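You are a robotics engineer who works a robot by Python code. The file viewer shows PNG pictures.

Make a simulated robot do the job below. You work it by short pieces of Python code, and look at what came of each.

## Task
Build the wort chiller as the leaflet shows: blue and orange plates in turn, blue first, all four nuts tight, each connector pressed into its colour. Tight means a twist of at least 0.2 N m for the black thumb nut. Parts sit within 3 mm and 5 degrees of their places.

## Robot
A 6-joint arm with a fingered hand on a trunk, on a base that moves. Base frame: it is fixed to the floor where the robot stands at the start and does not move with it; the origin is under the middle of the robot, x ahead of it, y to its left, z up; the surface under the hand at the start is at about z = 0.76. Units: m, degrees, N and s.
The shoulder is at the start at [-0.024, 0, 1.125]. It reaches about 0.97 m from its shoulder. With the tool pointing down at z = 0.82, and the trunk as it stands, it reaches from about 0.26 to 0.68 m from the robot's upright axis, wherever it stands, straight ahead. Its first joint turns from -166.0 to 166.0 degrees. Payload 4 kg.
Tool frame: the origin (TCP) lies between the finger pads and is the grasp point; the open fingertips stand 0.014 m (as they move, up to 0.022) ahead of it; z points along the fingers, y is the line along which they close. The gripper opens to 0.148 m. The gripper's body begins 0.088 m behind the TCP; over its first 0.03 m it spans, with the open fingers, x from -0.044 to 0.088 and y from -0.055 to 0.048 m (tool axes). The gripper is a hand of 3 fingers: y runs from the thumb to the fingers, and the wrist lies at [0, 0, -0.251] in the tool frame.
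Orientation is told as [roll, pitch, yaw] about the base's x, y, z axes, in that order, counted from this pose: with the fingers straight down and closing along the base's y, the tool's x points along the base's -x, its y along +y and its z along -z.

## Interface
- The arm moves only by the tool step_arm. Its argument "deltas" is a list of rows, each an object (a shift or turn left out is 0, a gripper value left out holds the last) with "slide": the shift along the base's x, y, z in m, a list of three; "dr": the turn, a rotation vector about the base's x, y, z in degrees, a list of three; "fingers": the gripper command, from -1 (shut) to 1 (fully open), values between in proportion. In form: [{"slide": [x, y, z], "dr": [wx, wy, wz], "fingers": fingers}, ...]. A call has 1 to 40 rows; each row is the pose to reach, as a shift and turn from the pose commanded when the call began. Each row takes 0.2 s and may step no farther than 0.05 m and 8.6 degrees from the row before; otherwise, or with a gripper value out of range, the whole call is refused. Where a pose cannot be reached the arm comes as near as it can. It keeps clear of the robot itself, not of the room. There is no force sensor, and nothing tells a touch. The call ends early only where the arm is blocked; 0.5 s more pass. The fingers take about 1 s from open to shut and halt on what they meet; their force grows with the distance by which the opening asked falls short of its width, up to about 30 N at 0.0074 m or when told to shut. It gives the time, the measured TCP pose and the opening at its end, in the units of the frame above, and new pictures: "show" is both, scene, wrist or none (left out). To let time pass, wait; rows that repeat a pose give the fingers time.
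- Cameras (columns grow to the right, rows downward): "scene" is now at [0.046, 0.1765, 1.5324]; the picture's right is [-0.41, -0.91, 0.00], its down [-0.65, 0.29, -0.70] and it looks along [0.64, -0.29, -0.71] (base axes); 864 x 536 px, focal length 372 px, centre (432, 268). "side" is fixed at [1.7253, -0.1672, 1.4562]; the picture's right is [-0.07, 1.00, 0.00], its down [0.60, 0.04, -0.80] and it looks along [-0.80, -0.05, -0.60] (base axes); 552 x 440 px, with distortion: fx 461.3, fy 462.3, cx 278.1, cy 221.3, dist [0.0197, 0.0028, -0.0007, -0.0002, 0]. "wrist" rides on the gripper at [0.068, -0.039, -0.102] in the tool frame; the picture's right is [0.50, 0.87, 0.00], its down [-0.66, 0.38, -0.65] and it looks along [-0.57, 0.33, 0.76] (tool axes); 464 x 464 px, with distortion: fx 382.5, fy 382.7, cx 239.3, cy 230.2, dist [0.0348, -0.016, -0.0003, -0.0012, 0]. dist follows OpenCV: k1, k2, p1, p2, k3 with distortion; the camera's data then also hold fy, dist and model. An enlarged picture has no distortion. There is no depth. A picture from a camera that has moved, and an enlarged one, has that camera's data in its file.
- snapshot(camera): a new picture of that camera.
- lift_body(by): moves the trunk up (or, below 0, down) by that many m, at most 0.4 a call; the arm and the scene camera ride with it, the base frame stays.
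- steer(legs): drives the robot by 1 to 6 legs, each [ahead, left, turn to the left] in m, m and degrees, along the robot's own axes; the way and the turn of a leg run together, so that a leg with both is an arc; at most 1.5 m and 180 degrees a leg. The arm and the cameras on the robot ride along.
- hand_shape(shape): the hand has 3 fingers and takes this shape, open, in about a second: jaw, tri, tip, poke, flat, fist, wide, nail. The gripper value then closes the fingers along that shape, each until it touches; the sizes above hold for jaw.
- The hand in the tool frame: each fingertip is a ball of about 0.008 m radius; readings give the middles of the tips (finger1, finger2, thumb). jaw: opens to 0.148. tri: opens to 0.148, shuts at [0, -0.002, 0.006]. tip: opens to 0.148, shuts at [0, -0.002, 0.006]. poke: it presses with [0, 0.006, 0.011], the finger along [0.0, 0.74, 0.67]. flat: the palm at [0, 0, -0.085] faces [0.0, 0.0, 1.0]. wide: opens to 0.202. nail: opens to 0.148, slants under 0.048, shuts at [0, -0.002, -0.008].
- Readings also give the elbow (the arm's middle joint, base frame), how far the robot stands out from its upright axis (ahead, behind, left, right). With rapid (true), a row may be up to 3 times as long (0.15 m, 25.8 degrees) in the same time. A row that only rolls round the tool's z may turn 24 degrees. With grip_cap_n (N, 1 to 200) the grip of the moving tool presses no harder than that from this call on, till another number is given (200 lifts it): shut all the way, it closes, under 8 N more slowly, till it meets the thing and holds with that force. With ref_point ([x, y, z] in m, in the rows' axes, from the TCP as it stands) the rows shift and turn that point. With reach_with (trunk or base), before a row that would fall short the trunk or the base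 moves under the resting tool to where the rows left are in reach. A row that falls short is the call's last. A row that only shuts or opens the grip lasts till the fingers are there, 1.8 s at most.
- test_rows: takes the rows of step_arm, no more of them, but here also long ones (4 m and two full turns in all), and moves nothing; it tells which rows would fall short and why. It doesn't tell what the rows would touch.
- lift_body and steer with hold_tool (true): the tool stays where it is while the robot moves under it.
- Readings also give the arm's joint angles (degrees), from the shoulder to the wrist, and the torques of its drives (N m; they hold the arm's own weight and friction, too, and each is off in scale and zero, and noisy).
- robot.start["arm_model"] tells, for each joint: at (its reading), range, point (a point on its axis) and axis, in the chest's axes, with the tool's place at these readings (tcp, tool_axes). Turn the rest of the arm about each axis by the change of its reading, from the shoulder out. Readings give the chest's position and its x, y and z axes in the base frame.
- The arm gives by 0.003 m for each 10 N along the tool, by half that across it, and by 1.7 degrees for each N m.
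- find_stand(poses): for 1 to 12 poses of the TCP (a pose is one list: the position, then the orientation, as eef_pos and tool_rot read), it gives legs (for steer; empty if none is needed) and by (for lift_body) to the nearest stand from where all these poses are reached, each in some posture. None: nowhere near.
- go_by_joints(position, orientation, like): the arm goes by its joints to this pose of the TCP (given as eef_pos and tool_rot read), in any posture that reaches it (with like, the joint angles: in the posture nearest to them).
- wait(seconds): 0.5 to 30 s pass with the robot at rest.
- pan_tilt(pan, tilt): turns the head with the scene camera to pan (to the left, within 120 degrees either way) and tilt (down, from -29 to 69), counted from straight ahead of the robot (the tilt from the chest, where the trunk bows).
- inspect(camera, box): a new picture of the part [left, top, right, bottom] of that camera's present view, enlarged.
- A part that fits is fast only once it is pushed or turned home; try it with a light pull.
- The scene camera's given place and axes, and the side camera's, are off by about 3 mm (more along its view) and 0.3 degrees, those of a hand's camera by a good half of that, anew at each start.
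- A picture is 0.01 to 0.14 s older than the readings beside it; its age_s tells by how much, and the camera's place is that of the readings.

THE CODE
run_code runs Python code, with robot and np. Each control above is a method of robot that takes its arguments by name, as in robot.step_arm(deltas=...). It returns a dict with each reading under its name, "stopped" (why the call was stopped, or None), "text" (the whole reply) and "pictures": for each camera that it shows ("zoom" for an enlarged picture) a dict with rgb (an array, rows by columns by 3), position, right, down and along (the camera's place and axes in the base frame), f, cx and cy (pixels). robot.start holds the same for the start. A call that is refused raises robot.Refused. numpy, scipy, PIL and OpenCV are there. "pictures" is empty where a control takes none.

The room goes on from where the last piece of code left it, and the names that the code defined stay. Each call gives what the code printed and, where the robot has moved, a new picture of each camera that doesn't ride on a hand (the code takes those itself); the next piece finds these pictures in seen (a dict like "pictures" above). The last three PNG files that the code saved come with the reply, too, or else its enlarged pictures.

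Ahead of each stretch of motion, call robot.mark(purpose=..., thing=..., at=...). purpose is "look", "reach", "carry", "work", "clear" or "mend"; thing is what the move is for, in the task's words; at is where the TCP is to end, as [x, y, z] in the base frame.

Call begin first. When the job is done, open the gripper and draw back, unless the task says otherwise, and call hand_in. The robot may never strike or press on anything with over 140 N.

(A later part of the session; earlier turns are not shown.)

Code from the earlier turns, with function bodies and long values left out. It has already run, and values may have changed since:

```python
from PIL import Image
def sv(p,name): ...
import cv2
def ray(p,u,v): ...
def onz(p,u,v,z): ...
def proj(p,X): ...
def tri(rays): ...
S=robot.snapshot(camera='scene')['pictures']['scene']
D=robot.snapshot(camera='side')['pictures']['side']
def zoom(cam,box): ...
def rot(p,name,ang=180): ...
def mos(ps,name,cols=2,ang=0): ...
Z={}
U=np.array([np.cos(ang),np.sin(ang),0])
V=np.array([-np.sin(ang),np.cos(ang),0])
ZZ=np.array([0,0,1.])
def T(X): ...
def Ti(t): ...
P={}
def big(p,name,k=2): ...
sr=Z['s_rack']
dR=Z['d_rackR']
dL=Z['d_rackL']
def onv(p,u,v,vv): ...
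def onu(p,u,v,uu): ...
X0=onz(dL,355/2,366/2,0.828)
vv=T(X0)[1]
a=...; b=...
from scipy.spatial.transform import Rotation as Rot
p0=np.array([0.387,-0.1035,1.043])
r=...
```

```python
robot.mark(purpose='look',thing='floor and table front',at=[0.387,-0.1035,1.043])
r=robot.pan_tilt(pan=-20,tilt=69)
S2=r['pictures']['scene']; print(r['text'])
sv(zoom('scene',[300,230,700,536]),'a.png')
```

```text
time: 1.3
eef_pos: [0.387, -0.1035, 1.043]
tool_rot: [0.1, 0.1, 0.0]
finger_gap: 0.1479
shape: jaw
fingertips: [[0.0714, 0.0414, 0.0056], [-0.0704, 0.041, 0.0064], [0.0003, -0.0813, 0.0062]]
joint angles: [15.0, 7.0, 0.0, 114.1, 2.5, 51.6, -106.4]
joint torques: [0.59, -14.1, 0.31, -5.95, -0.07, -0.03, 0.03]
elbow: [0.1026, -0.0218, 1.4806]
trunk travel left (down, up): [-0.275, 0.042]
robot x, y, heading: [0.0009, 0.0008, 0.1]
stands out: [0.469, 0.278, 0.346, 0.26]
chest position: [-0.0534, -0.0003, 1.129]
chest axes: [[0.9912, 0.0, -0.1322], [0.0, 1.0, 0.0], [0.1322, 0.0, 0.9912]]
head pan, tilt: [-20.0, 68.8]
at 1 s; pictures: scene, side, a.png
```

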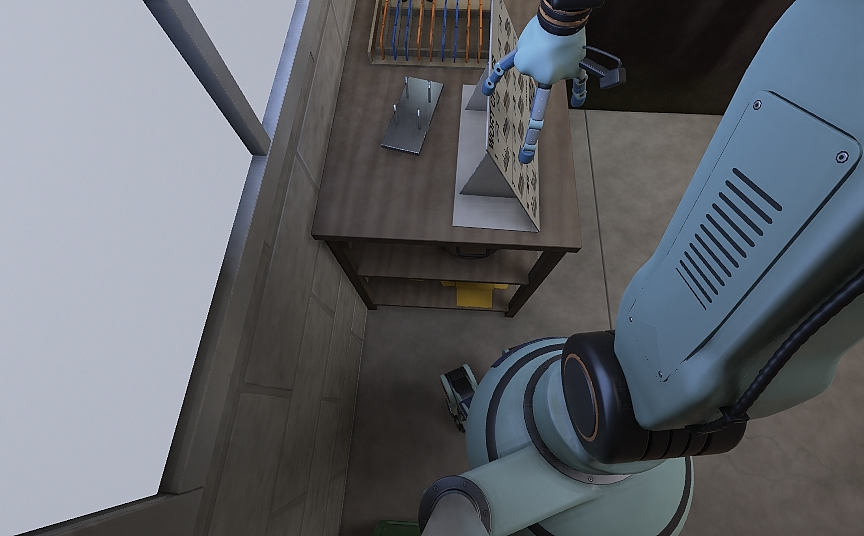

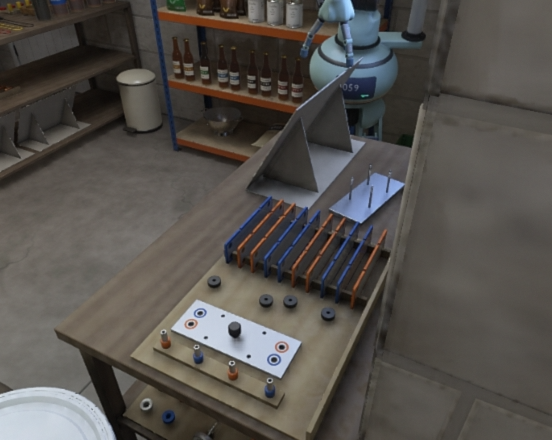

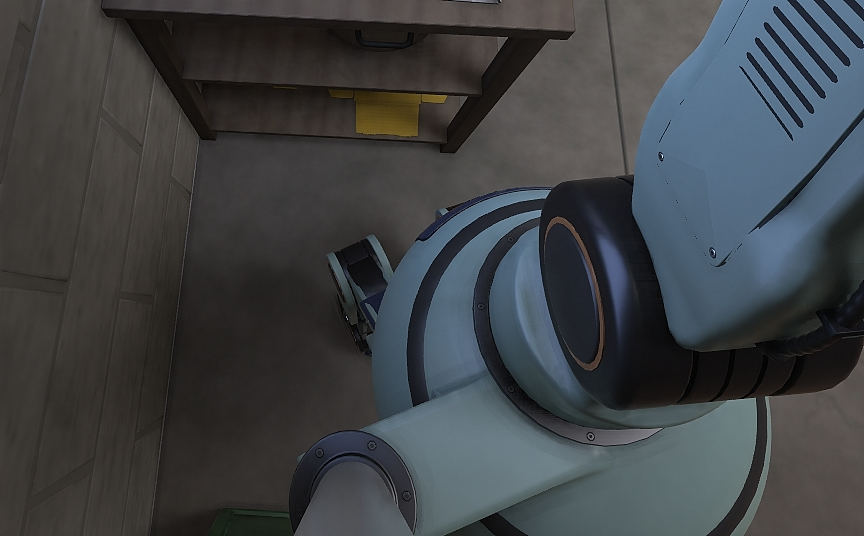

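```python
for z in (0.0,0.1,0.2):
    print(z,[onz(S2,*uv,z) for uv in [(441,376),(467,364),(462,430),(505,349)]])
def onx(p,u,v,x):
    o,d=ray(p,u,v); return o+d*(x-o[0])/d[0]
zb=zoom('side',[300,20,400,150]); big(zb,'a.png')
for uv in [(310,65),(380.5,62),(345,91)]:
    print(onx(D,*uv,-0.04))
for z in (0.8,0.85,0.9):
    print(z,[onz(S2,*uv,z) for uv in [(466,440),(545,338),(500,356),(693,480)]])
for n,uv in dict(c1=(312,234),c2=(581,248)).items(): print(n,T(onz(S2,*uv,0.764)))
for n,uv in dict(leg=(512,317),legl=(377,309)).items(): print(n,T(onz(S2,*uv,0)))
for x in (0.3,0.35,0.4):
  for hd in (-23,):
    t=(0.93,x,0.82)
    for rr in (0,10,20):
        R=Rot.from_rotvec(U*np.radians(rr))*Rot.from_euler('z',-23,degrees=True)
        r=robot.find_stand(poses=[list(Ti(t))+list(R.as_euler('xyz',degrees=True))]); print(t,rr,r['legs'],r['by'])
```

```text
0.0 [array([0.1378, 0.1123, 0.    ]), array([0.1454, 0.    , 0.    ]), array([-0.0697,  0.1068,  0.    ]), array([ 0.1476, -0.1646,  0.    ])]
0.1 [array([0.1303, 0.1175, 0.1   ]), array([0.1374, 0.0127, 0.1   ]), array([-0.0634,  0.1124,  0.1   ]), array([ 0.1395, -0.141 ,  0.1   ])]
0.2 [array([0.1228, 0.1227, 0.2   ]), array([0.1294, 0.0254, 0.2   ]), array([-0.0571,  0.118 ,  0.2   ]), array([ 0.1313, -0.1174,  0.2   ])]
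[-0.04   -0.1671  0.8693]
[-0.04    0.0959  0.8859]
[-0.04   -0.0261  0.7714]
0.8 [array([-0.0365,  0.1509,  0.8   ]), array([ 0.0752, -0.0551,  0.8   ]), array([0.0737, 0.0384, 0.8   ]), array([-0.2219, -0.181 ,  0.8   ])]
0.85 [array([-0.0321,  0.1537,  0.85  ]), array([ 0.0716, -0.0376,  0.85  ]), array([0.0702, 0.0492, 0.85  ]), array([-0.2043, -0.1546,  0.85  ])]
0.9 [array([-0.0278,  0.1565,  0.9   ]), array([ 0.0681, -0.0202,  0.9   ]), array([0.0668, 0.0601, 0.9   ]), array([-0.1868, -0.1282,  0.9   ])]
c1 [0.3024 0.4695 0.764 ]
c2 [ 0.2991 -0.1217  0.764 ]
leg [ 0.3326 -0.1252  0.    ]
legl [0.3376 0.4346 0.    ]
(0.93, 0.3, 0.82) 0 None None
(0.93, 0.3, 0.82) 10 [[0.675, -0.75, 0.0], [0.0, 0.0, -30.0]] 0.0
(0.93, 0.3, 0.82) 20 [[0.675, -0.75, 0.0]] 0.0
(0.93, 0.35, 0.82) 0 None None
(0.93, 0.35, 0.82) 10 None None
(0.93, 0.35, 0.82) 20 [[0.675, -0.75, 0.0], [0.0, 0.0, -60.0]] -0.1
(0.93, 0.4, 0.82) 0 None None
(0.93, 0.4, 0.82) 10 None None
(0.93, 0.4, 0.82) 20 None None
at 1 s; pictures: scene, side, a.png
```

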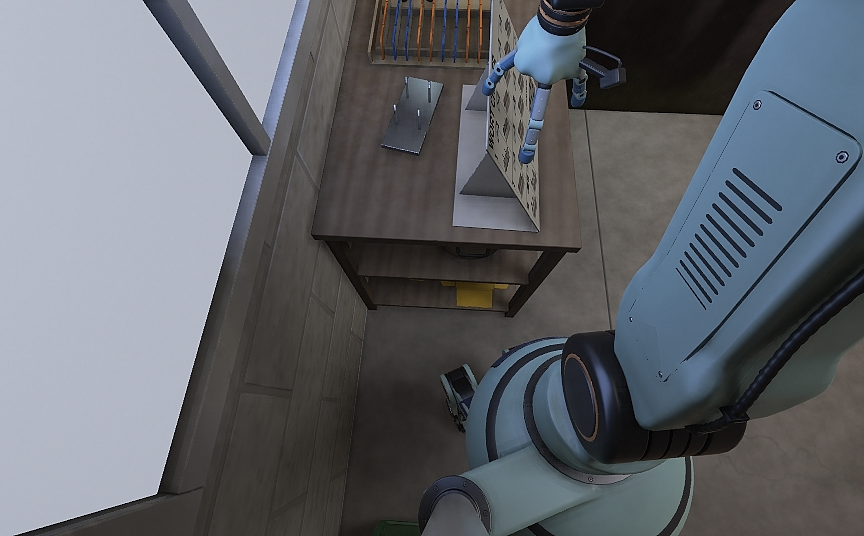

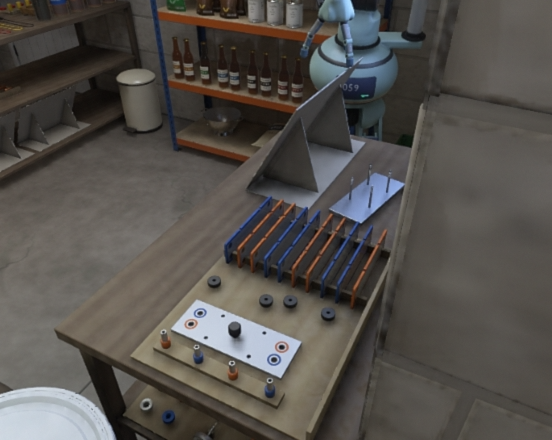

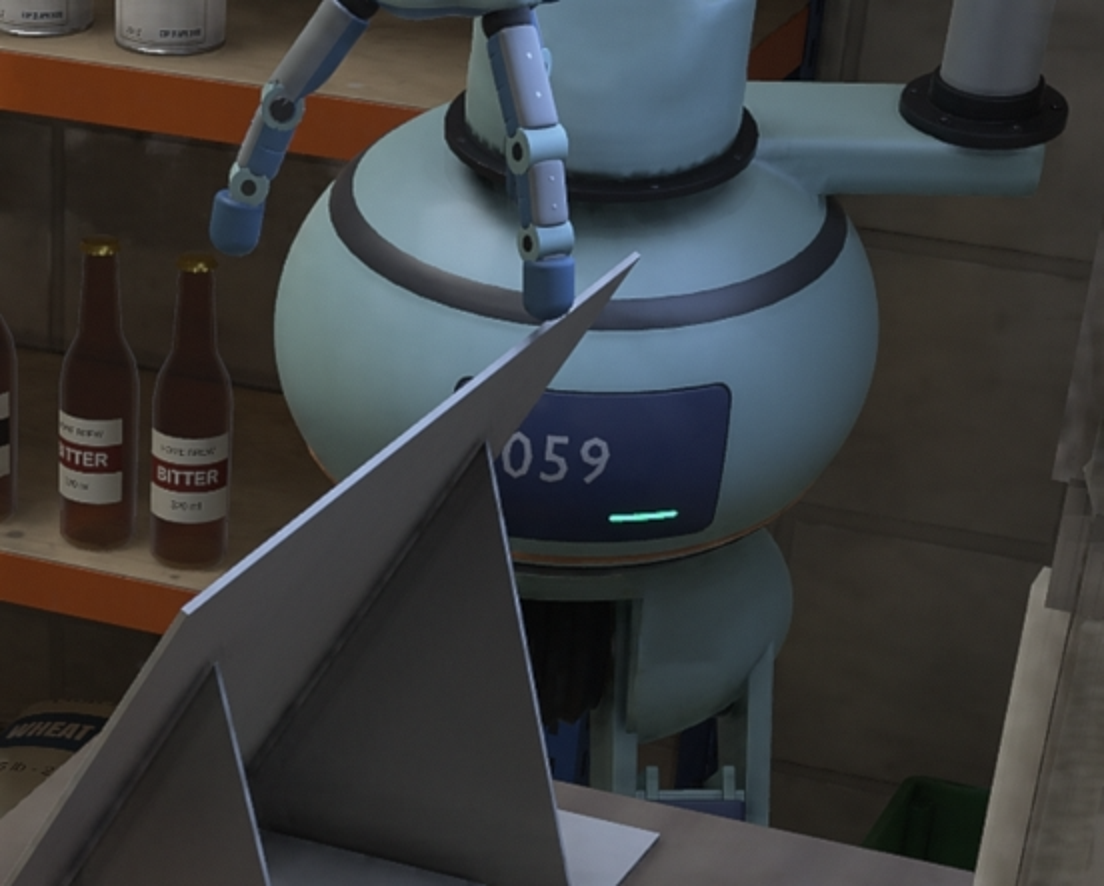

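```python
R0=np.diag([-1.,1,-1])
def Rof(rpy): return Rot.from_euler('xyz',rpy,degrees=True).as_matrix()@R0
def rpy(R): return Rot.from_matrix(R@R0).as_euler('xyz',degrees=True)
class St: pass
st=St(); st.r=r; st.p=np.array(r['eef_pos']); st.R=Rof(r['tool_rot']); st.g=1.0
def sync(r):
    st.r=r; st.p=np.array(r['eef_pos']); st.R=Rof(r['tool_rot'])
def brief(r=None):
    r=r or st.r
    print('t',r['time'],'T',T(r['eef_pos']),'rot',r['tool_rot'],'gap',r['finger_gap'],'q',r['joint angles'],'stop',r['stopped'])
def rowsfor(path):
    return [{'slide':[float(x) for x in p-st.p],'dr':[float(x) for x in np.degrees(Rot.from_matrix(R@st.R.T).as_rotvec())],'fingers':float(np.clip(g,-1,1))} for p,R,g in path]
def seg(a,b,n):
    (p0,Ra,g0),(p1,Rb,g1)=a,b
    rv=Rot.from_matrix(Rb@Ra.T).as_rotvec()
    return [(p0+(p1-p0)*k/n,Rot.from_rotvec(rv*k/n).as_matrix()@Ra,g0+(g1-g0)*k/n) for k in range(1,n+1)]
def plan(wps,start=None):
    # wps: (pos,R,g,step) ; None keeps the last
    cur=start or (st.p,st.R,st.g); path=[]
    for w in wps:
        p=cur[0] if w[0] is None else np.array(w[0],float); R=cur[1] if w[1] is None else w[1]; g=cur[2] if w[2] is None else w[2]
        step=w[3] if len(w)>3 else 0.04
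        a=np.degrees(Rot.from_matrix(R@cur[1].T).magnitude())
        n=step if isinstance(step,int) else max(1,int(np.ceil(np.linalg.norm(p-cur[0])/step-1e-9)),int(np.ceil(a/8.0)))
        path+=seg(cur,(p,R,g),n); cur=(p,R,g)
    return path
def run(path,**kw):
    r=None
    for i in range(0,len(path),40):
        part=path[i:i+40]
        r=robot.step_arm(deltas=rowsfor(part),**kw)
        st.g=part[-1][2]
        if r['stopped']:
            sync(r); print('STOPPED',r['stopped']); return r
        st.r=r; st.p,st.R=part[-1][0].copy(),part[-1][1].copy()
    return r
def go(wps,**kw): return run(plan(wps),**kw)
def twist(dx,dy,th):
    t=np.radians(th)
    if abs(t)<1e-6: return [float(dx),float(dy),0.]
    c,s=np.cos(-t/2),np.sin(-t/2); k=(t/2)/np.sin(t/2)
    return [float(k*(c*dx-s*dy)),float(k*(s*dx+c*dy)),float(th)]
robot.mark(purpose='reach',thing='first blue plate',at=list(Ti((0.92,-0.04,1.11))))
r=go([(st.p+[0,0,0.07],None,None)]); brief()
a=Ti((0.12,-0.50,0)); b=Ti((0.82,-0.43,0))
r=robot.steer(legs=[[float(a[0]),float(a[1]),0],twist(*(b-a)[:2],67)]); sync(r); print(r['text'])
print(T(r['robot x, y, heading'][:2]+[0]))
```

```text
Traceback (most recent call last):
  File "code11", line 6, in <module>
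    st=St(); st.r=r; st.p=np.array(r['eef_pos']); st.R=Rof(r['tool_rot']); st.g=1.0
                                   ~^^^^^^^^^^^
KeyError: 'eef_pos'
at 1 s; pictures: none, as the robot has not moved
```

```python
r=robot.snapshot(camera='wrist'); print(r.keys())
st=St(); sync_src=r if 'eef_pos' in r else robot.start
st.r=sync_src; st.p=np.array(sync_src['eef_pos']); st.R=Rof(sync_src['tool_rot']); st.g=1.0
def sync(r):
    st.r=r; st.p=np.array(r['eef_pos']); st.R=Rof(r['tool_rot'])
def brief(r=None):
    r=r or st.r
    print('t',r['time'],'T',T(r['eef_pos']),'rot',r['tool_rot'],'gap',r['finger_gap'],'q',r['joint angles'],'stop',r['stopped'])
def rowsfor(path):
    return [{'slide':[float(x) for x in p-st.p],'dr':[float(x) for x in np.degrees(Rot.from_matrix(R@st.R.T).as_rotvec())],'fingers':float(np.clip(g,-1,1))} for p,R,g in path]
def seg(a,b,n):
    (p0,Ra,g0),(p1,Rb,g1)=a,b
    rv=Rot.from_matrix(Rb@Ra.T).as_rotvec()
    return [(p0+(p1-p0)*k/n,Rot.from_rotvec(rv*k/n).as_matrix()@Ra,g0+(g1-g0)*k/n) for k in range(1,n+1)]
def plan(wps,start=None):
    cur=start or (st.p,st.R,st.g); path=[]
    for w in wps:
        p=cur[0] if w[0] is None else np.array(w[0],float); R=cur[1] if w[1] is None else w[1]; g=cur[2] if w[2] is None else w[2]
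        step=w[3] if len(w)>3 else 0.04
        a=np.degrees(Rot.from_matrix(R@cur[1].T).magnitude())
        n=step if isinstance(step,int) else max(1,int(np.ceil(np.linalg.norm(p-cur[0])/step-1e-9)),int(np.ceil(a/8.0)))
        path+=seg(cur,(p,R,g),n); cur=(p,R,g)
    return path
def run(path,**kw):
    r=None
    for i in range(0,len(path),40):
        part=path[i:i+40]
        r=robot.step_arm(deltas=rowsfor(part),**kw)
        st.g=part[-1][2]
        if r['stopped']:
            sync(r); print('STOPPED',r['stopped']); return r
        st.r=r; st.p,st.R=part[-1][0].copy(),part[-1][1].copy()
    return r
def go(wps,**kw): return run(plan(wps),**kw)
def twist(dx,dy,th):
    t=np.radians(th)
    if abs(t)<1e-6: return [float(dx),float(dy),0.]
    c,s=np.cos(-t/2),np.sin(-t/2); k=(t/2)/np.sin(t/2)
    return [float(k*(c*dx-s*dy)),float(k*(s*dx+c*dy)),float(th)]
robot.mark(purpose='reach',thing='first blue plate',at=[float(x) for x in Ti((0.92,-0.04,1.11))])
r=go([(st.p+[0,0,0.07],None,None)]); brief()
a=Ti((0.12,-0.50,0)); b=Ti((0.82,-0.43,0))
r=robot.steer(legs=[[float(a[0]),float(a[1]),0],twist(*(b-a)[:2],67)]); sync(r); print(r['text'])
print(T(r['robot x, y, heading'][:2]+[0]))
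```

```text
dict_keys(['stopped', 'text', 'taken', 'pictures'])
t 2.1 T [0.3972 0.0568 1.1115] rot [0.0, 0.0, 0.0] gap 0.1479 q [15.2, 2.1, 0.0, 108.0, 2.2, 62.4, -106.0] stop None
time: 12.2
eef_pos: [0.8322, -0.3856, 1.1116]
tool_rot: [0.0, 0.1, 67.0]
finger_gap: 0.1479
shape: jaw
fingertips: [[0.0714, 0.0414, 0.0056], [-0.0704, 0.041, 0.0064], [0.0003, -0.0813, 0.0062]]
joint angles: [15.2, 2.2, 0.0, 108.0, 2.2, 62.4, -106.1]
joint torques: [0.56, -13.76, 0.37, -6.26, -0.1, -0.09, 0.09]
elbow: [0.6306, -0.6388, 1.4873]
trunk travel left (down, up): [-0.275, 0.042]
robot x, y, heading: [0.5873, -0.7024, 66.9]
stands out: [0.469, 0.278, 0.346, 0.26]
chest position: [0.5648, -0.7521, 1.1296]
chest axes: [[0.3872, 0.9125, -0.132], [-0.9206, 0.3905, -0.0005], [0.0511, 0.1217, 0.9912]]
head pan, tilt: [-20.0, 68.8]
cut short: leg 2
[ 0.8151 -0.4171  0.    ]
at 12 s; pictures: scene, side
```

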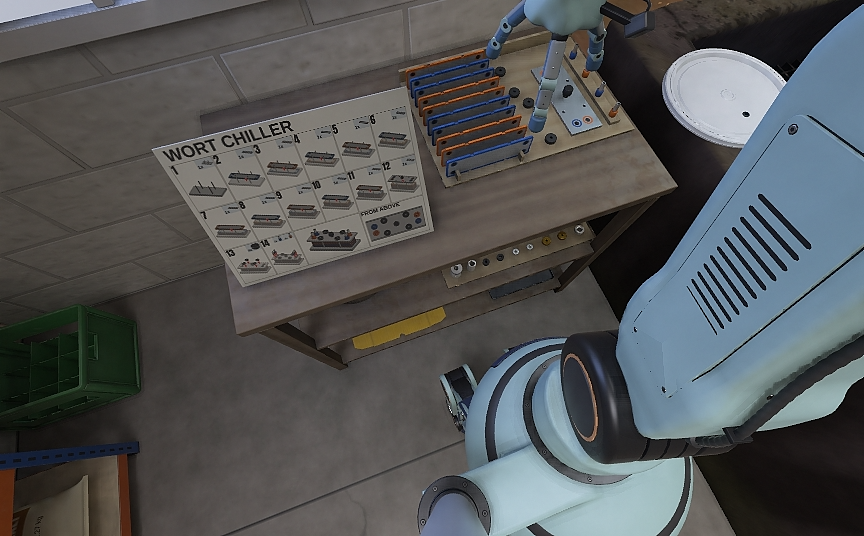

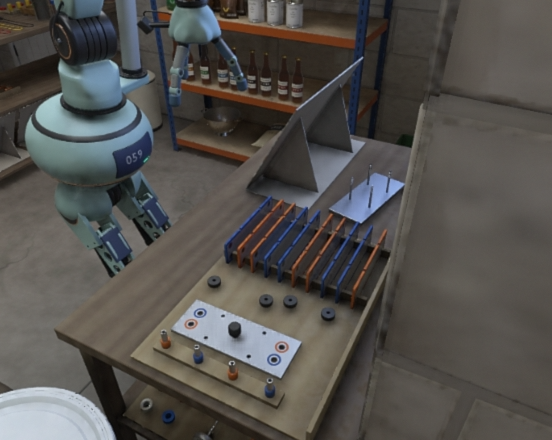

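```python
print({k:v for k,v in r.items() if k not in ('text','pictures')})
S3=r['pictures']['scene']
sv(zoom('scene',[205,205,349,294]),'a.png'); sv(zoom('scene',[300,165,444,254]),'b.png'); sv(zoom('scene',[170,130,314,219]),'c.png')
```

```text
{'stopped': None, 'time': 12.2, 'eef_pos': [0.8322, -0.3856, 1.1116], 'tool_rot': [0.0, 0.1, 67.0], 'finger_gap': 0.1479, 'shape': 'jaw', 'fingertips': [[0.0714, 0.0414, 0.0056], [-0.0704, 0.041, 0.0064], [0.0003, -0.0813, 0.0062]], 'joint angles': [15.2, 2.2, 0.0, 108.0, 2.2, 62.4, -106.1], 'joint torques': [0.56, -13.76, 0.37, -6.26, -0.1, -0.09, 0.09], 'elbow': [0.6306, -0.6388, 1.4873], 'trunk travel left (down, up)': [-0.275, 0.042], 'robot x, y, heading': [0.5873, -0.7024, 66.9], 'stands out': [0.469, 0.278, 0.346, 0.26], 'chest position': [0.5648, -0.7521, 1.1296], 'chest axes': [[0.3872, 0.9125, -0.132], [-0.9206, 0.3905, -0.0005], [0.0511, 0.1217, 0.9912]], 'head pan, tilt': [-20.0, 68.8], 'cut short': 'leg 2'}
at 12 s; pictures: a.png, b.png, c.png
```

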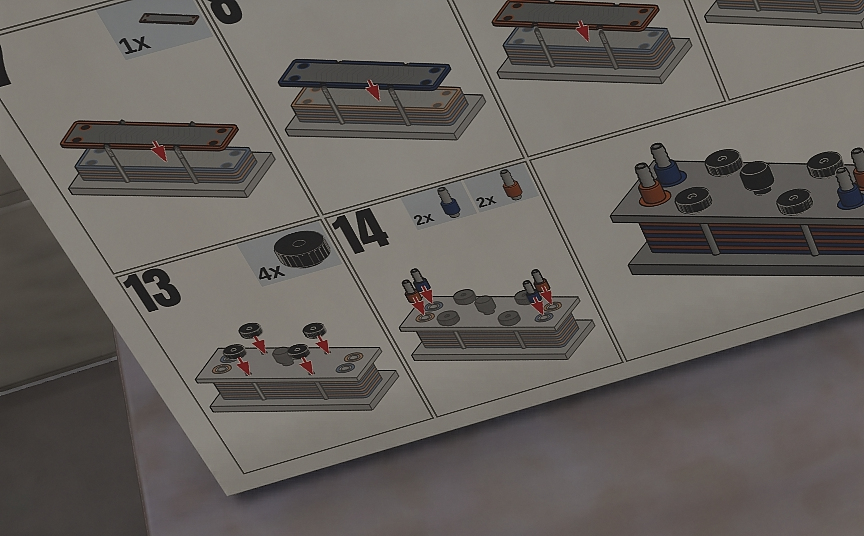

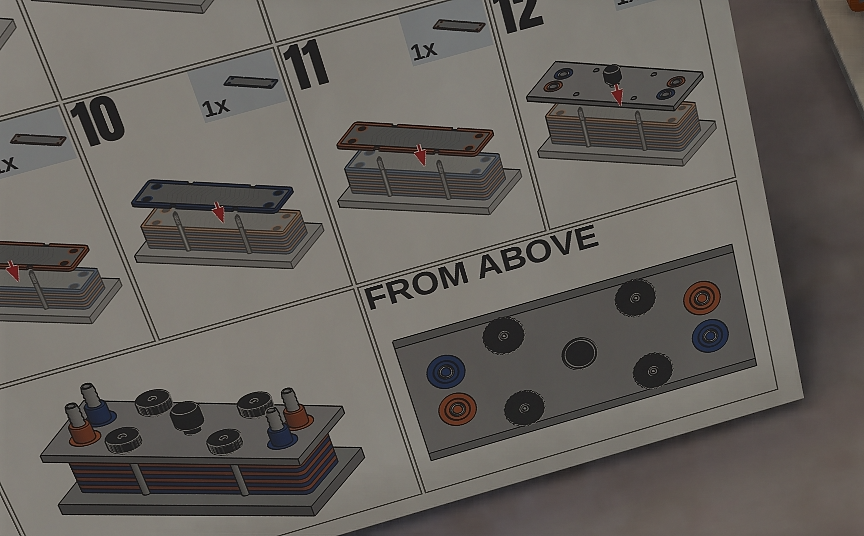

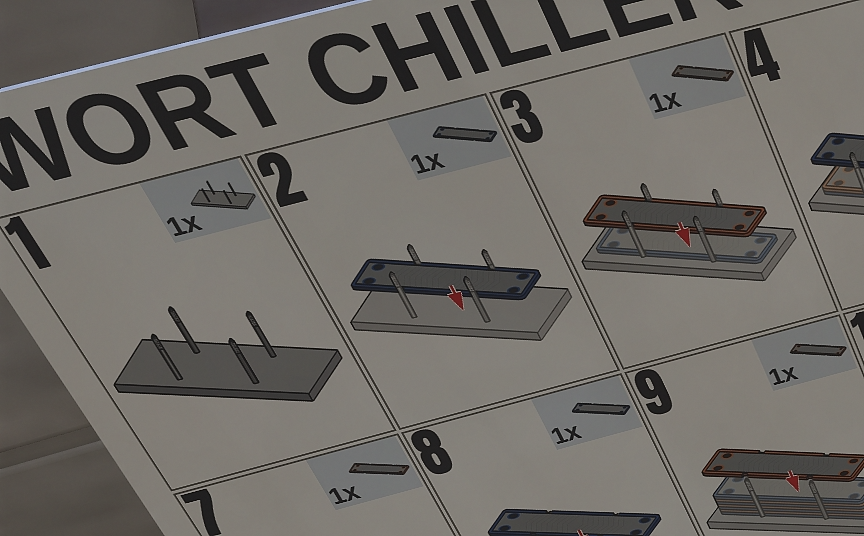

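```python
big(zoom('side',[10,80,230,300]),'a.png'); sv(zoom('scene',[400,100,544,189]),'b.png'); sv(zoom('scene',[330,220,630,440]),'c.png')
D=robot.snapshot(camera='side')['pictures']['side']
X,e=tri([ray(S3,441,376),ray(D,172,226)]); print('knee',T(X),e)
X,e=tri([ray(S3,467,364),ray(D,166,232)]); print('knee',T(X),e)
for n,uv in dict(c1=(236,333),c2=(677,186)).items(): print(n,T(onz(S3,*uv,0.764)))
for n,uv in dict(leg=(345,368),legr=(558,292)).items(): print(n,T(onz(S3,*uv,0)))
```

```text
knee [ 0.6959 -0.3374  0.505 ] [0.028516732655141937, 0.028516732655141815]
knee [ 0.7593 -0.325   0.5244] [0.016120048379749705, 0.016120048379749445]
c1 [ 0.3067 -0.1185  0.764 ]
c2 [ 1.3301 -0.1243  0.764 ]
leg [ 0.3592 -0.1213  0.    ]
legr [ 1.288  -0.1272  0.    ]
at 12 s; pictures: a.png, b.png, c.png
```

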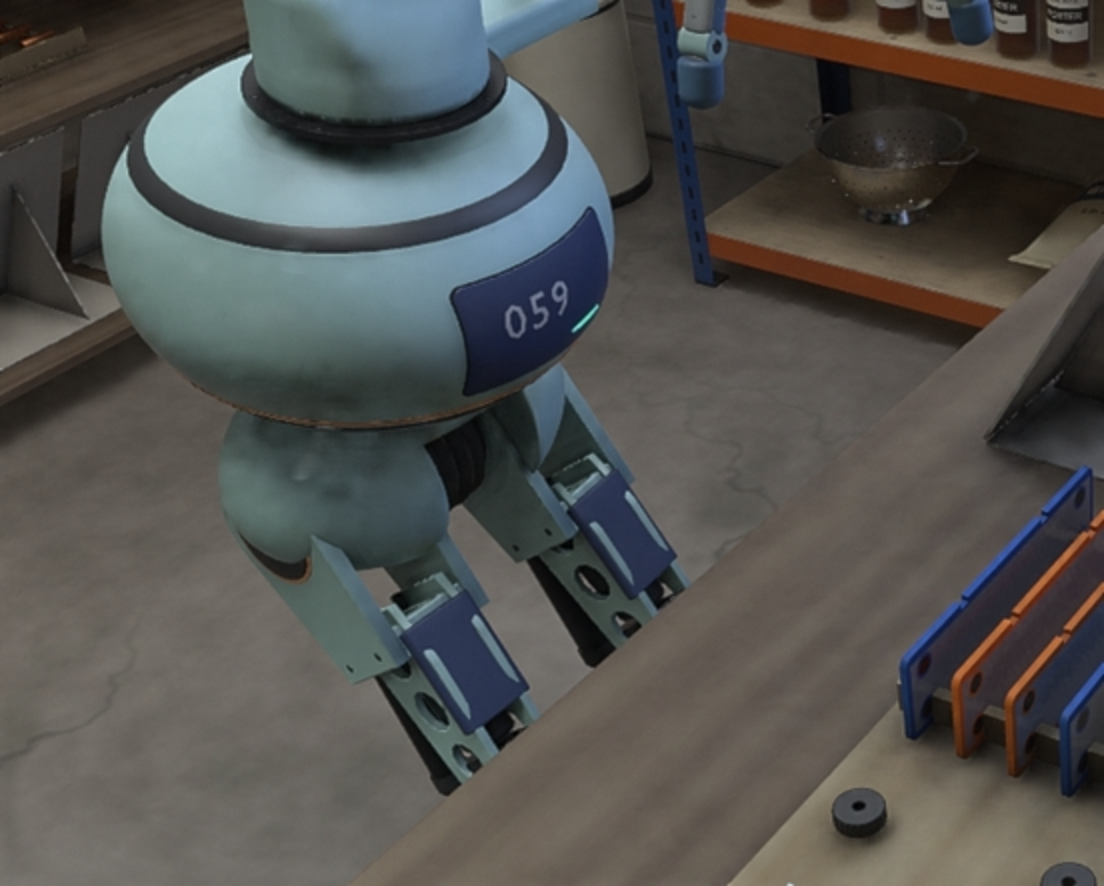

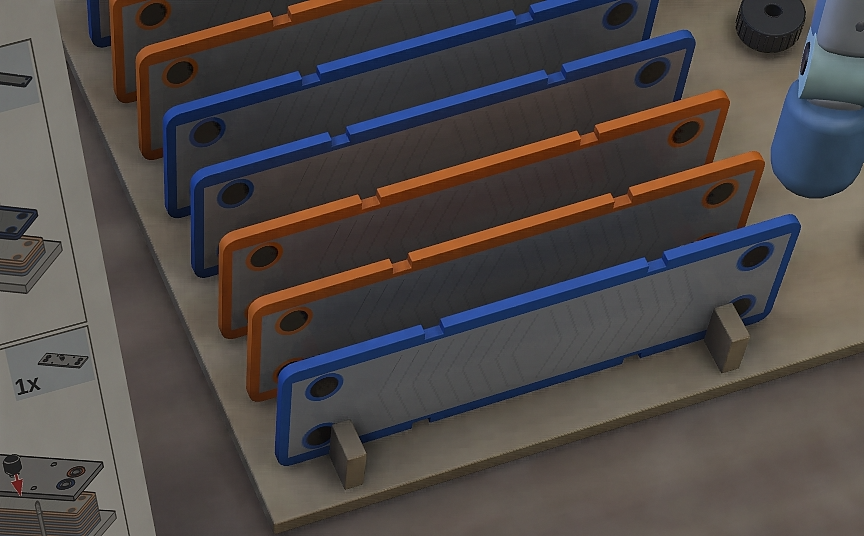

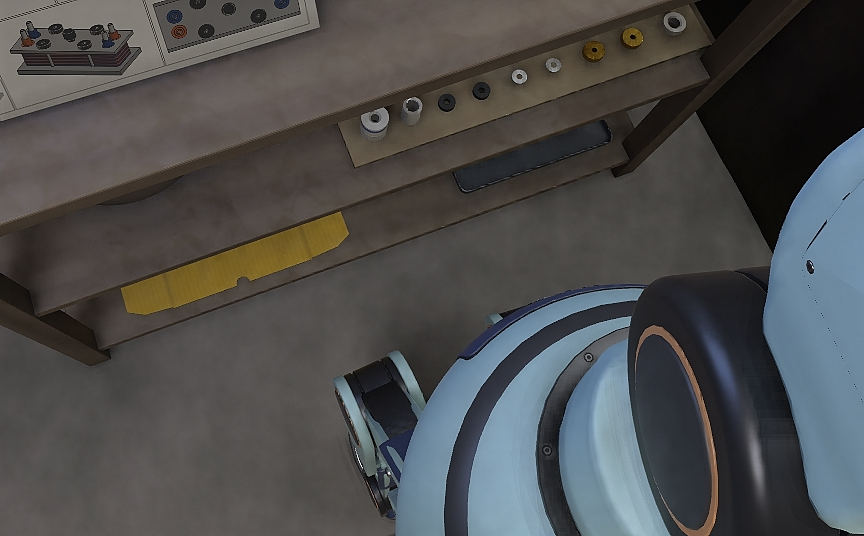

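```python
def stand(r=None):
    r=r or st.r; x=r['robot x, y, heading']; return T([x[0],x[1],0])[:2],x[2]
t0=r['time']
r=robot.steer(legs=[[0,-0.028,0]]); sync(r); print(r['time']-t0,stand(),r['stopped'],r.get('cut short')); t0=r['time']
r=robot.steer(legs=[[0.028,0,0]]); sync(r); print(r['time']-t0,stand(),r['stopped'],r.get('cut short'))
```

```text
1.200000000000001 (array([ 0.8433, -0.414 ]), 66.9) None None
1.1999999999999993 (array([ 0.8445, -0.3872]), 66.8) None None
at 15 s; pictures: scene, side
```

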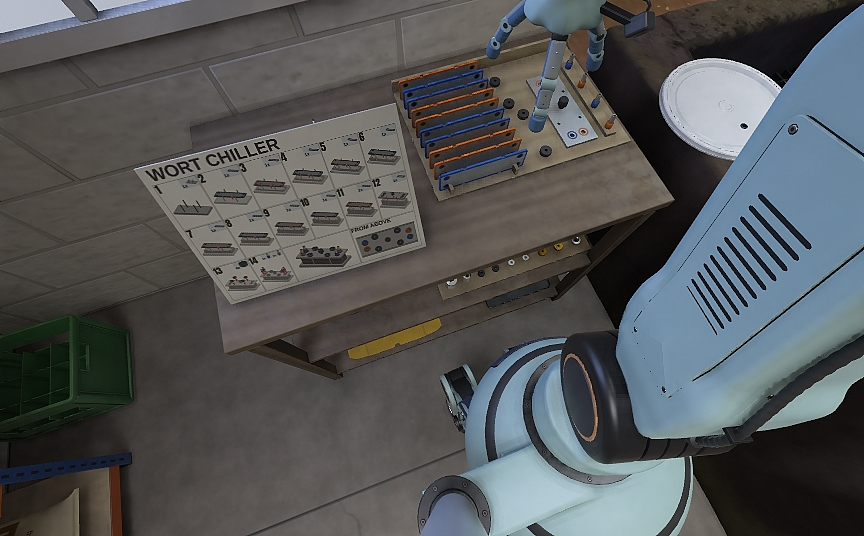

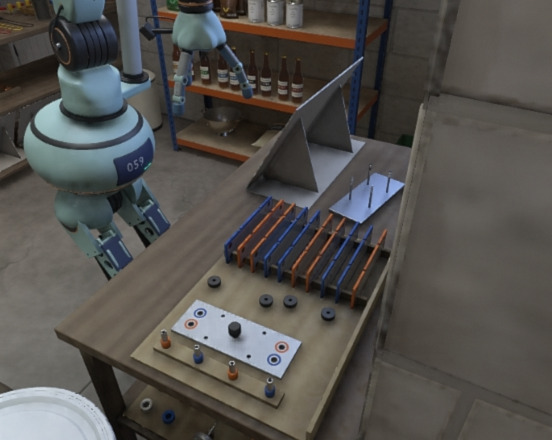

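```python
t0=r['time']
r=robot.steer(legs=[[0.08,0,0]]); sync(r); print(r['time']-t0,stand(),r['stopped'],r.get('cut short'))
r=robot.pan_tilt(pan=-20,tilt=50); sync(r); print(r['text'])
```

```text
2.0999999999999996 (array([ 0.8425, -0.3851]), 67.1) stopped in leg 1: the robot was blocked (the scanner: something stands in the base's way); the commanded pose is now the measured one None
time: 17.9
eef_pos: [0.8708, -0.3668, 1.1112]
tool_rot: [0.0, 0.1, 67.0]
finger_gap: 0.1479
shape: jaw
fingertips: [[0.0714, 0.0414, 0.0056], [-0.0704, 0.041, 0.0064], [0.0003, -0.0813, 0.0062]]
joint angles: [15.2, 2.2, 0.0, 108.0, 2.2, 62.4, -106.1]
joint torques: [0.5, -12.87, 0.48, -6.62, 0.0, -0.01, 0.1]
elbow: [0.6688, -0.6209, 1.4877]
trunk travel left (down, up): [-0.275, 0.042]
robot x, y, heading: [0.625, -0.6837, 67.1]
stands out: [0.469, 0.278, 0.354, 0.26]
chest position: [0.6048, -0.7332, 1.1301]
chest axes: [[0.387, 0.9125, -0.1322], [-0.9206, 0.3905, 0.0], [0.0516, 0.1217, 0.9912]]
head pan, tilt: [-20.0, 50.1]
at 18 s; pictures: scene, side
```

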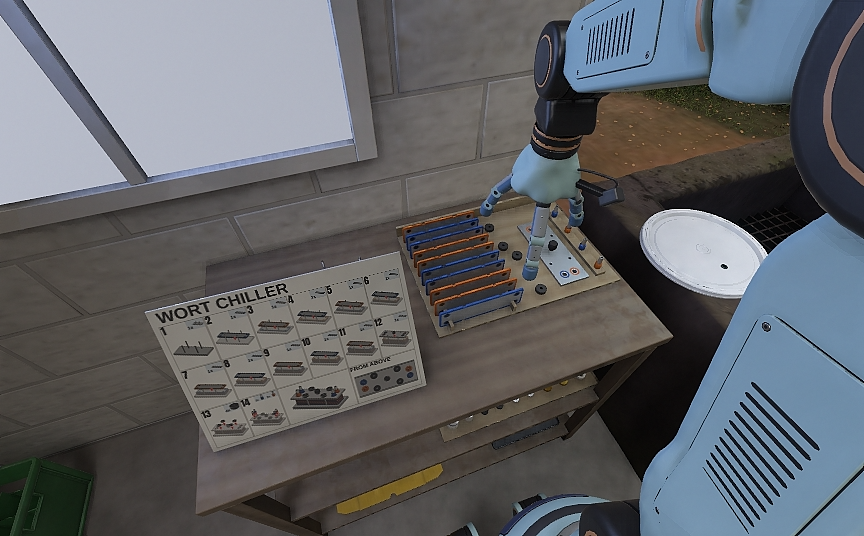

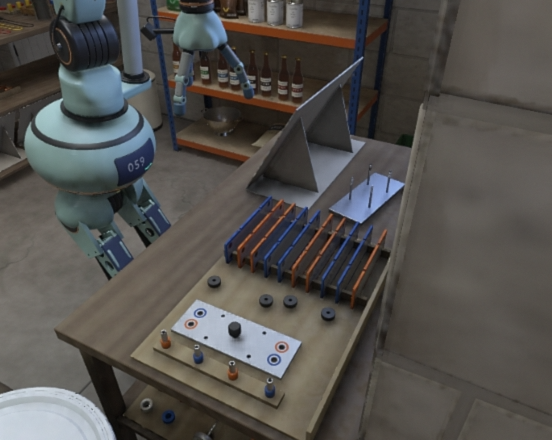

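```python
c=np.array(r['robot x, y, heading'][:2]+[0]); hd=r['robot x, y, heading'][2]
def dirv(a): return np.array([np.cos(np.radians(hd+a)),np.sin(np.radians(hd+a)),0])
import re
for a in (0,-45,-90,-130,-155):
  for d in (0.70,0.72,0.74,0.76,0.78,0.80):
    path=[]
    n=max(1,int(abs(a+15)/20))
    for k in range(1,n+1):
        aa=-15+(a+15)*k/n
        path.append((c+dirv(aa)*0.5+[0,0,0.95],Rof([0,0,hd+aa-45*k/n]),1))
    path.append((c+dirv(a)*d+[0,0,0.84],Rof([0,0,hd+a-45]),1))
    try:
        t=robot.test_rows(deltas=rowsfor(path)); print(a,d,t.get('would fall short','ok')[:260])
    except Exception as e: print(a,d,e)
```

```text
0 0.7 ok
0 0.72 row 2 (row 2: the arm is stretched; short by 0.023 m and 0.0 degrees; no clear posture reaches the last pose from here; it does with the base 0.1 m ahead and 0.0 to the left; it does with the tool turned by [28.0, 11.0, 0.0] degrees about the base axes; with r
0 0.74 row 2 (row 2: the arm is stretched; short by 0.043 m and 0.0 degrees; no clear posture reaches the last pose from here; it does with the base 0.1 m ahead and 0.0 to the left; it does with the tool turned by [28.0, -12.0, 0.0] degrees about the base axes; with 
0 0.76 row 2 (row 2: the arm is stretched; short by 0.065 m and 0.0 degrees; no clear posture reaches the last pose from here; it does with the base 0.2 m ahead and 0.0 to the left; it does with the tool turned by [28.0, -12.0, 0.0] degrees about the base axes; with 
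0 0.78 row 2 (row 2: the arm is stretched; short by 0.085 m and 0.0 degrees; no clear posture reaches the last pose from here; it does with the base 0.2 m ahead and 0.0 to the left; with reach_with the robot looks for a place from which the rows are in reach)
0 0.8 row 2 (row 2: the arm is stretched; short by 0.106 m and 0.0 degrees; no clear posture reaches the last pose from here; it does with the base 0.2 m ahead and 0.0 to the left; with reach_with the robot looks for a place from which the rows are in reach)
-45 0.7 ok
-45 0.72 row 2 (row 2: the arm is stretched; short by 0.014 m and 0.0 degrees; no clear posture reaches the last pose from here; it does with the base 0.1 m ahead and 0.0 to the left; it does with the tool turned by [6.0, -14.0, 0.0] degrees about the base axes; with r
-45 0.74 row 2 (row 2: the arm is stretched; short by 0.035 m and 0.0 degrees; no clear posture reaches the last pose from here; it does with the base 0.071 m ahead and -0.071 to the left; it does with the tool turned by [11.0, -28.0, 0.0] degrees about the base axes; 
-45 0.76 row 2 (row 2: the arm is stretched; short by 0.056 m and 0.0 degrees; no clear posture reaches the last pose from here; it does with the base 0.2 m ahead and 0.0 to the left; it does with the tool turned by [11.0, -28.0, 0.0] degrees about the base axes; with 
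-45 0.78 row 2 (row 2: the arm is stretched; short by 0.077 m and 0.0 degrees; no clear posture reaches the last pose from here; it does with the base 0.2 m ahead and 0.0 to the left; with reach_with the robot looks for a place from which the rows are in reach)
-45 0.8 row 2 (row 2: the arm is stretched; short by 0.098 m and 0.0 degrees; no clear posture reaches the last pose from here; it does with the base 0.141 m ahead and -0.141 to the left; with reach_with the robot looks for a place from which the rows are in reach)
-90 0.7 ok
-90 0.72 ok
-90 0.74 row 4 (row 4: the arm is stretched; short by 0.019 m and 0.0 degrees; no clear posture reaches the last pose from here; it does with the base 0.0 m ahead and -0.1 to the left; it does with the tool turned by [11.0, -28.0, 0.0] degrees about the base axes; with
-90 0.76 row 4 (row 4: the arm is stretched; short by 0.039 m and 0.0 degrees; no clear posture reaches the last pose from here; it does with the base 0.0 m ahead and -0.1 to the left; it does with the tool turned by [-12.0, -28.0, 0.0] degrees about the base axes; wit
-90 0.78 row 4 (row 4: the arm is stretched; short by 0.061 m and 0.0 degrees; no clear posture reaches the last pose from here; it does with the base -0.141 m ahead and -0.141 to the left; it does with the tool turned by [-12.0, -28.0, 0.0] degrees about the base axes
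-90 0.8 row 4 (row 4: the arm is stretched; short by 0.081 m and 0.0 degrees; no clear posture reaches the last pose from here; it does with the base 0.0 m ahead and -0.2 to the left; with reach_with the robot looks for a place from which the rows are in reach)
-130 0.7 ok
-130 0.72 ok
-130 0.74 ok
-130 0.76 row 6 (row 6: the arm is stretched; short by 0.023 m and 0.0 degrees; no clear posture reaches the last pose from here; it does with the base -0.071 m ahead and -0.071 to the left; it does with the tool turned by [-9.0, -29.0, 0.0] degrees about the base axes;
-130 0.78 row 6 (row 6: the arm is stretched; short by 0.043 m and 0.0 degrees; no clear posture reaches the last pose from here; it does with the base -0.071 m ahead and -0.071 to the left; it does with the tool turned by [-27.0, -14.0, 0.0] degrees about the base axes
-130 0.8 row 6 (row 6: the arm is stretched; short by 0.065 m and 0.0 degrees; no clear posture reaches the last pose from here; it does with the base -0.141 m ahead and -0.141 to the left; it does with the tool turned by [-27.0, -14.0, 0.0] degrees about the base axes
-155 0.7 row 7 (row 7: joint 6 at its end (1 is at the shoulder); short by 0.117 m and 223.0 degrees; another posture of the arm reaches the last pose; with reach_with the robot looks for a place from which the rows are in reach)
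-155 0.72 row 7 (row 7: joint 6 at its end (1 is at the shoulder); short by 0.117 m and 223.0 degrees; another posture of the arm reaches the last pose; with reach_with the robot looks for a place from which the rows are in reach)
-155 0.74 row 7 (row 7: joint 6 at its end (1 is at the shoulder); short by 0.117 m and 223.0 degrees; another posture of the arm reaches the last pose; with reach_with the robot looks for a place from which the rows are in reach)
-155 0.76 row 7, 8 (row 7: joint 6 at its end (1 is at the shoulder); short by 0.117 m and 223.0 degrees; no clear posture reaches the last pose from here; it does with the base -0.1 m ahead and 0.0 to the left; it does with the tool turned by [-20.0, -22.0, 0.0] degree
-155 0.78 row 7, 8 (row 7: joint 6 at its end (1 is at the shoulder); short by 0.117 m and 223.0 degrees; no clear posture reaches the last pose from here; it does with the base -0.1 m ahead and 0.0 to the left; it does with the tool turned by [-30.0, -1.0, 0.0] degrees
-155 0.8 row 7, 8 (row 7: joint 6 at its end (1 is at the shoulder); short by 0.117 m and 223.0 degrees; no clear posture reaches the last pose from here; it does with the base -0.2 m ahead and 0.0 to the left; it does with the tool turned by [-30.0, -1.0, 0.0] degrees
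at 18 s; pictures: scene, side
```

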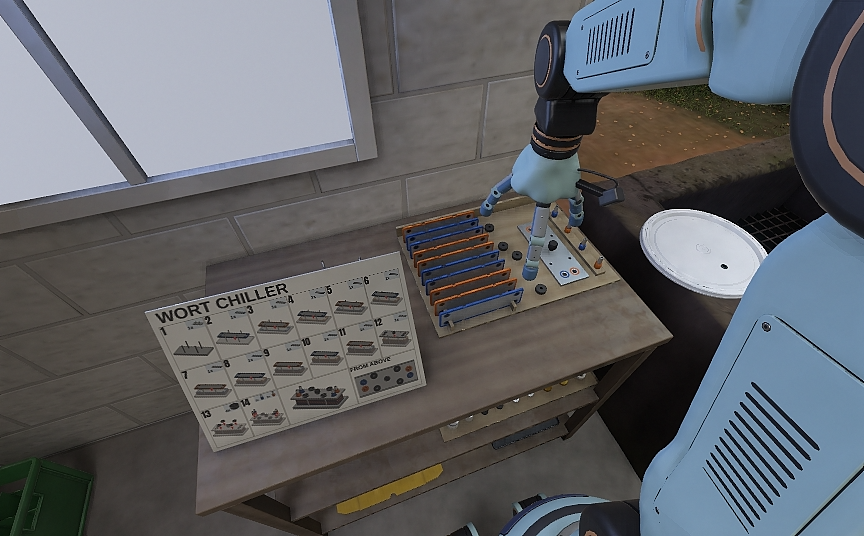

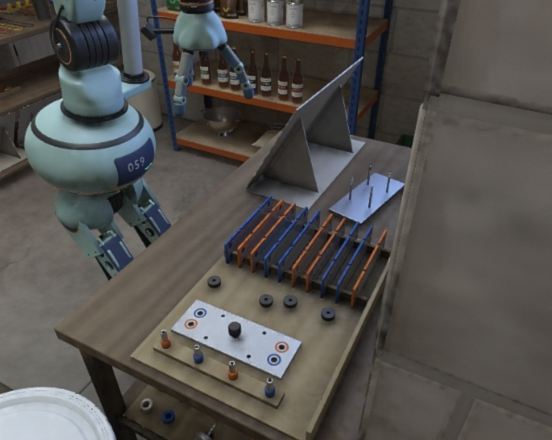

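```python
from scipy.optimize import least_squares
AM=robot.start['arm_model']; JI=[0,1,3,4,5,6]
def fk(q,chest):
    # q: 7 angles; returns tool pose and joint points in base frame
    cp,cR=chest
    R=np.eye(3); t=np.zeros(3); pts=[]
    for j in JI:
        a=np.array(AM['axis'][j]); a=a/np.linalg.norm(a); p=np.array(AM['point'][j])
        pts.append(cp+cR@(R@p+t))
        Rj=Rot.from_rotvec(a*np.radians(q[j]-AM['at'][j])).as_matrix()
        t=R@(p-Rj@p)+t; R=R@Rj
    return cp+cR@(R@np.array(AM['tcp'])+t), cR@R@np.array(AM['tool_axes']).T, pts
def chest_of(r,shift=np.zeros(3)): return (np.array(r['chest position'])+shift,np.array(r['chest axes']).T)
p,Rr,pts=fk(r['joint angles'],chest_of(r)); print(p-r['eef_pos'],rpy(Rr),pts[2]-r['elbow'])
def ik(p,R,q0,chest):
    q=np.array(q0,float)
    def f(x):
        q[JI]=x; pp,RR,_=fk(q,chest)
        return np.r_[(pp-p)*10,Rot.from_matrix(RR@R.T).as_rotvec()]
    s=least_squares(f,q[JI].copy()); q[JI]=s.x
    return q.copy(),np.linalg.norm(s.fun)
def leafdist(X):
    t=T(X); a=np.array([-0.044,0.765]); b=np.array([0.115,1.028])
    s=np.clip((t[1:]-a)@(b-a)/((b-a)@(b-a)),0,1); d2=np.linalg.norm(t[1:]-(a+s*(b-a)))
    du=max(0.335-t[0],t[0]-0.762,0)
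    return np.hypot(d2,du)
def check(path,shift=np.zeros(3),q0=None,every=1,verbose=True):
    q=np.array(q0 if q0 is not None else st.r['joint angles']); ch=chest_of(st.r,shift)
    for i,(p,R,g) in enumerate(path):
        q,e=ik(p,R,q,ch); _,_,pts=fk(q,ch)
        fa=min(leafdist(pts[3]+(pts[4]-pts[3])*s) for s in np.linspace(-0.3,1,10))-0.06
        hp=[(0.071,0.041,0.006,.01),(-0.071,0.041,0.006,.01),(0,-0.082,0.006,.01),(0.068,-0.039,-0.102,.03),(0,0,-0.11,.055),(0,0,-0.18,.05),(0,0,-0.25,.06)]
        hd_=min(leafdist(p+R@np.array(h[:3]))-h[3] for h in hp)
        if verbose and (i%every==0 or i==len(path)-1): print(i,T(p),np.round(q[JI],0),'err %.4f forearm %.3f hand %.3f'%(e,fa,hd_))
    return q
# base frame of the chiller as first measured
Bc=np.mean([P[k] for k in ('b_ff','b_fw','b_nf','b_nw')],axis=0); Byaw=-23-12.93
def axes(yaw): y=np.radians(yaw); return np.array([np.cos(y),np.sin(y),0]),np.array([-np.sin(y),np.cos(y),0])
BL,BN=axes(Byaw); print(T(Bc))
G=Bc+BN*0.020; Rg=Rof([0,0,Byaw])
sh=-U*0.12
path=plan([(Ti((0.76,0.22,1.08)),Rof([0,0,-10]),None),(Ti((0.67,0.275,0.99)),Rg,None),([G[0],G[1],0.89],None,None),([G[0],G[1],0.78],None,None)],start=(st.p+sh,st.R,1))
q=check(path,sh)
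```

```text
[ 0.0006 -0.0002  0.001 ] [-0.0578 -0.0716 67.0338] [-0.001   0.0012  0.0011]
[0.6426 0.2701 0.7766]
0 [0.8184 0.0243 1.1081] [ 13.   5. 105.   2.  63. -97.] err 0.0000 forearm 0.287 hand 0.070
1 [0.8119 0.0461 1.105 ] [ 12.   8. 101.   2.  64. -87.] err 0.0000 forearm 0.278 hand 0.067
2 [0.8054 0.0678 1.1018] [ 11.  11.  97.   2.  64. -78.] err 0.0000 forearm 0.271 hand 0.073
3 [0.7989 0.0896 1.0987] [  9.  14.  93.   1.  65. -69.] err 0.0000 forearm 0.265 hand 0.082
4 [0.7924 0.1113 1.0956] [  8.  18.  88.   1.  67. -60.] err 0.0000 forearm 0.260 hand 0.060
5 [0.786  0.133  1.0925] [  7.  21.  84.   1.  68. -51.] err 0.0000 forearm 0.257 hand 0.049
6 [0.7795 0.1548 1.0894] [  6.  24.  79.   1.  70. -42.] err 0.0000 forearm 0.255 hand 0.054
7 [0.773  0.1765 1.0862] [  5.  28.  73.   1.  72. -34.] err 0.0000 forearm 0.255 hand 0.063
8 [0.7665 0.1983 1.0831] [  4.  32.  67.   1.  74. -25.] err 0.0000 forearm 0.257 hand 0.050
9 [0.76 0.22 1.08] [  4.  36.  60.   0.  77. -17.] err 0.0000 forearm 0.259 hand 0.045
10 [0.7375 0.2338 1.0575] [ 1. 39. 57.  0. 76. -8.] err 0.0000 forearm 0.241 hand 0.034
11 [0.715  0.2475 1.035 ] [-1. 43. 54. -0. 75.  1.] err 0.0000 forearm 0.223 hand 0.041
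12 [0.6925 0.2613 1.0125] [-3. 47. 50. -0. 76.  9.] err 0.0000 forearm 0.205 hand 0.058
13 [0.67  0.275 0.99 ] [-5. 52. 44. -1. 76. 18.] err 0.0000 forearm 0.184 hand 0.081
14 [0.6624 0.2799 0.9567] [-5. 55. 44. -1. 74. 18.] err 0.0000 forearm 0.158 hand 0.103
15 [0.6547 0.2848 0.9233] [-6. 58. 43. -1. 72. 19.] err 0.0000 forearm 0.132 hand 0.115
16 [0.6471 0.2896 0.89  ] [-6. 62. 40. -1. 70. 19.] err 0.0000 forearm 0.105 hand 0.122
17 [0.6471 0.2896 0.8533] [-6. 65. 40. -1. 68. 19.] err 0.0000 forearm 0.077 hand 0.125
18 [0.6471 0.2896 0.8167] [-6. 69. 38. -1. 65. 19.] err 0.0000 forearm 0.049 hand 0.119
19 [0.6471 0.2896 0.78  ] [-6. 73. 35. -1. 64. 19.] err 0.0000 forearm 0.021 hand 0.115
at 18 s; pictures: none, as the robot has not moved
```

```python
S4=robot.snapshot(camera='scene')['pictures']['scene']
zz=zoom('scene',[470,0,864,244])
im=zz['rgb'].copy()
p,Rr,pts=fk(st.r['joint angles'],chest_of(st.r))
ax=(pts[3]-pts[4]); ax/=np.linalg.norm(ax); side=np.cross(ax,ZZ); side/=np.linalg.norm(side); dn=np.cross(ax,side); 
if dn[2]>0: dn=-dn
for s in (0,0.05,0.1,0.15,0.2,0.25):
    c0=pts[4]+ax*s
    for rad,col in ((0.04,(255,0,0)),(0.06,(0,255,0))):
        ring=[c0+rad*(np.cos(a)*side+np.sin(a)*dn) for a in np.linspace(0,2*np.pi,40)]
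        cv2.polylines(im,[np.int32(proj(zz,ring))],True,col,1)
Image.fromarray(im).save('a.png')
for nm,GG,yw,sh in (('far',Bc+BN*0.02,Byaw,-U*0.12),('far2',Bc+BN*0.02,Byaw,-U*0.2),('far up',Bc+BN*0.02,Byaw,-U*0.12+ZZ*0.04),('near',Bc-BN*0.02,Byaw+180,0*U),('near2',Bc-BN*0.02,Byaw+180,-0.12*U)):
    print(nm); check([(np.array([GG[0],GG[1],0.78]),Rof([0,0,yw]),1)],sh,q0=[-6,73,0,35,0,64,19 if 'far' in nm else -150])
```

```text
far
0 [0.6471 0.2896 0.78  ] [-6. 73. 35. -1. 64. 19.] err 0.0000 forearm 0.021 hand 0.115
far2
0 [0.6471 0.2896 0.78  ] [ 0. 72. 38.  0. 62. 13.] err 0.0000 forearm 0.025 hand 0.115
far up
0 [0.6471 0.2896 0.78  ] [-6. 79. 30. -1. 64. 19.] err 0.0000 forearm 0.021 hand 0.115
near
0 [0.6382 0.2507 0.78  ] [ -17.   70.   43.   -3.   60. -149.] err 0.0000 forearm 0.015 hand 0.076
near2
0 [0.6382 0.2507 0.78  ] [  -7.   64.   56.   -1.   53. -159.] err 0.0000 forearm 0.025 hand 0.076
at 18 s; pictures: a.png
```

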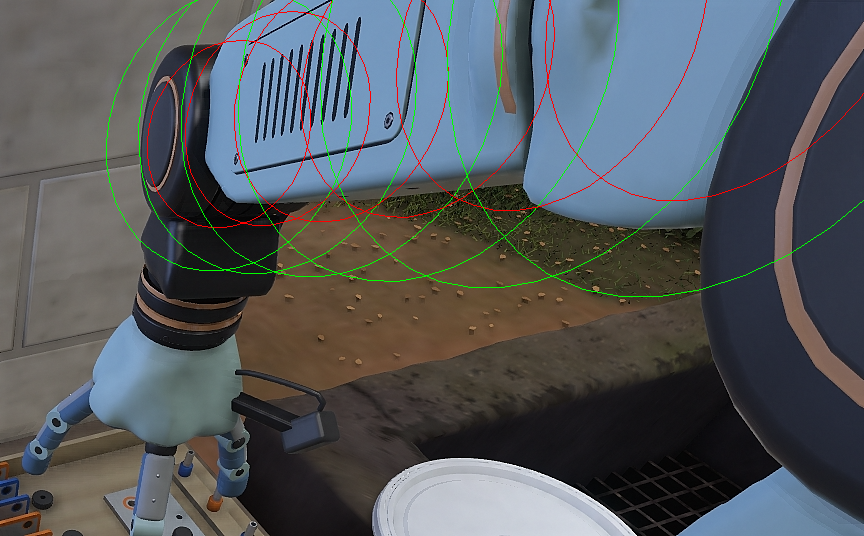

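```python
LOG=[]
def crops(cam,pts,half=38,tag=None):
    full=robot.snapshot(camera=cam)['pictures'][cam]; H,Wd=full['rgb'].shape[:2]; out={}
    for k,X in pts.items():
        if (np.array(X)-full['position'])@full['along']<0.02: continue
        u,v=proj(full,X)[0]
        if not(5<u<Wd-5 and 5<v<H-5): continue
        hx=half*Wd/H if cam!='wrist' else half
        u=np.clip(u,hx,Wd-hx); v=np.clip(v,half,H-half)
        out[k]=zoom(cam,[u-hx,v-half,u+hx,v+half])
    rec=dict(cam=cam,full=full,z=out,r=st.r,tag=tag,p=st.p.copy(),R=st.R.copy()); LOG.append(rec); return rec
def show(rec,name,cols=3,keys=None,marks=None):
    ims=[]
    for k,z in rec['z'].items():
        if keys and k not in keys: continue
        im=z['rgb'].copy(); cv2.putText(im,k,(5,20),0,0.6,(255,255,0),1)
        if marks and k in marks:
            for u,v in proj(z,marks[k]): cv2.drawMarker(im,(int(round(u)),int(round(v))),(255,0,0),cv2.MARKER_CROSS,12,1)
        ims.append(im)
    mos(ims,name,cols=cols)
def mark(purpose,thing,at): robot.mark(purpose=purpose,thing=thing,at=[round(float(x),4) for x in at])
mark('reach','studded base plate',[G[0],G[1],0.78])
r=robot.steer(legs=[[-0.003,0.13,0]]); sync(r); print(stand(),r['stopped'])
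r=go([(Ti((0.76,0.22,1.085)),Rof([0,0,-10]),None),(Ti((0.665,0.275,0.99)),Rg,None)]); brief()
A1=crops('wrist',P,tag='A1')
r=go([([G[0],G[1],0.89],None,None)]); brief()
A2=crops('wrist',P,tag='A2')
mos([A1['full'],A2['full']],'a.png'); show(A1,'b.png',marks=P); show(A2,'c.png',marks=P)
```

```text
(array([ 0.7123, -0.3885]), 67.0) None
t 23.6 T [0.664  0.276  0.9903] rot [0.0, -0.2, -36.0] gap 0.1479 q [-4.0, 52.7, 0.0, 42.3, -0.6, 77.5, 17.2] stop None
t 24.7 T [0.6476 0.29   0.8907] rot [0.0, -0.2, -36.0] gap 0.1479 q [-5.2, 62.9, 0.0, 38.1, -0.8, 71.5, 18.5] stop None
at 25 s; pictures: scene, side, a.png, b.png, c.png
```

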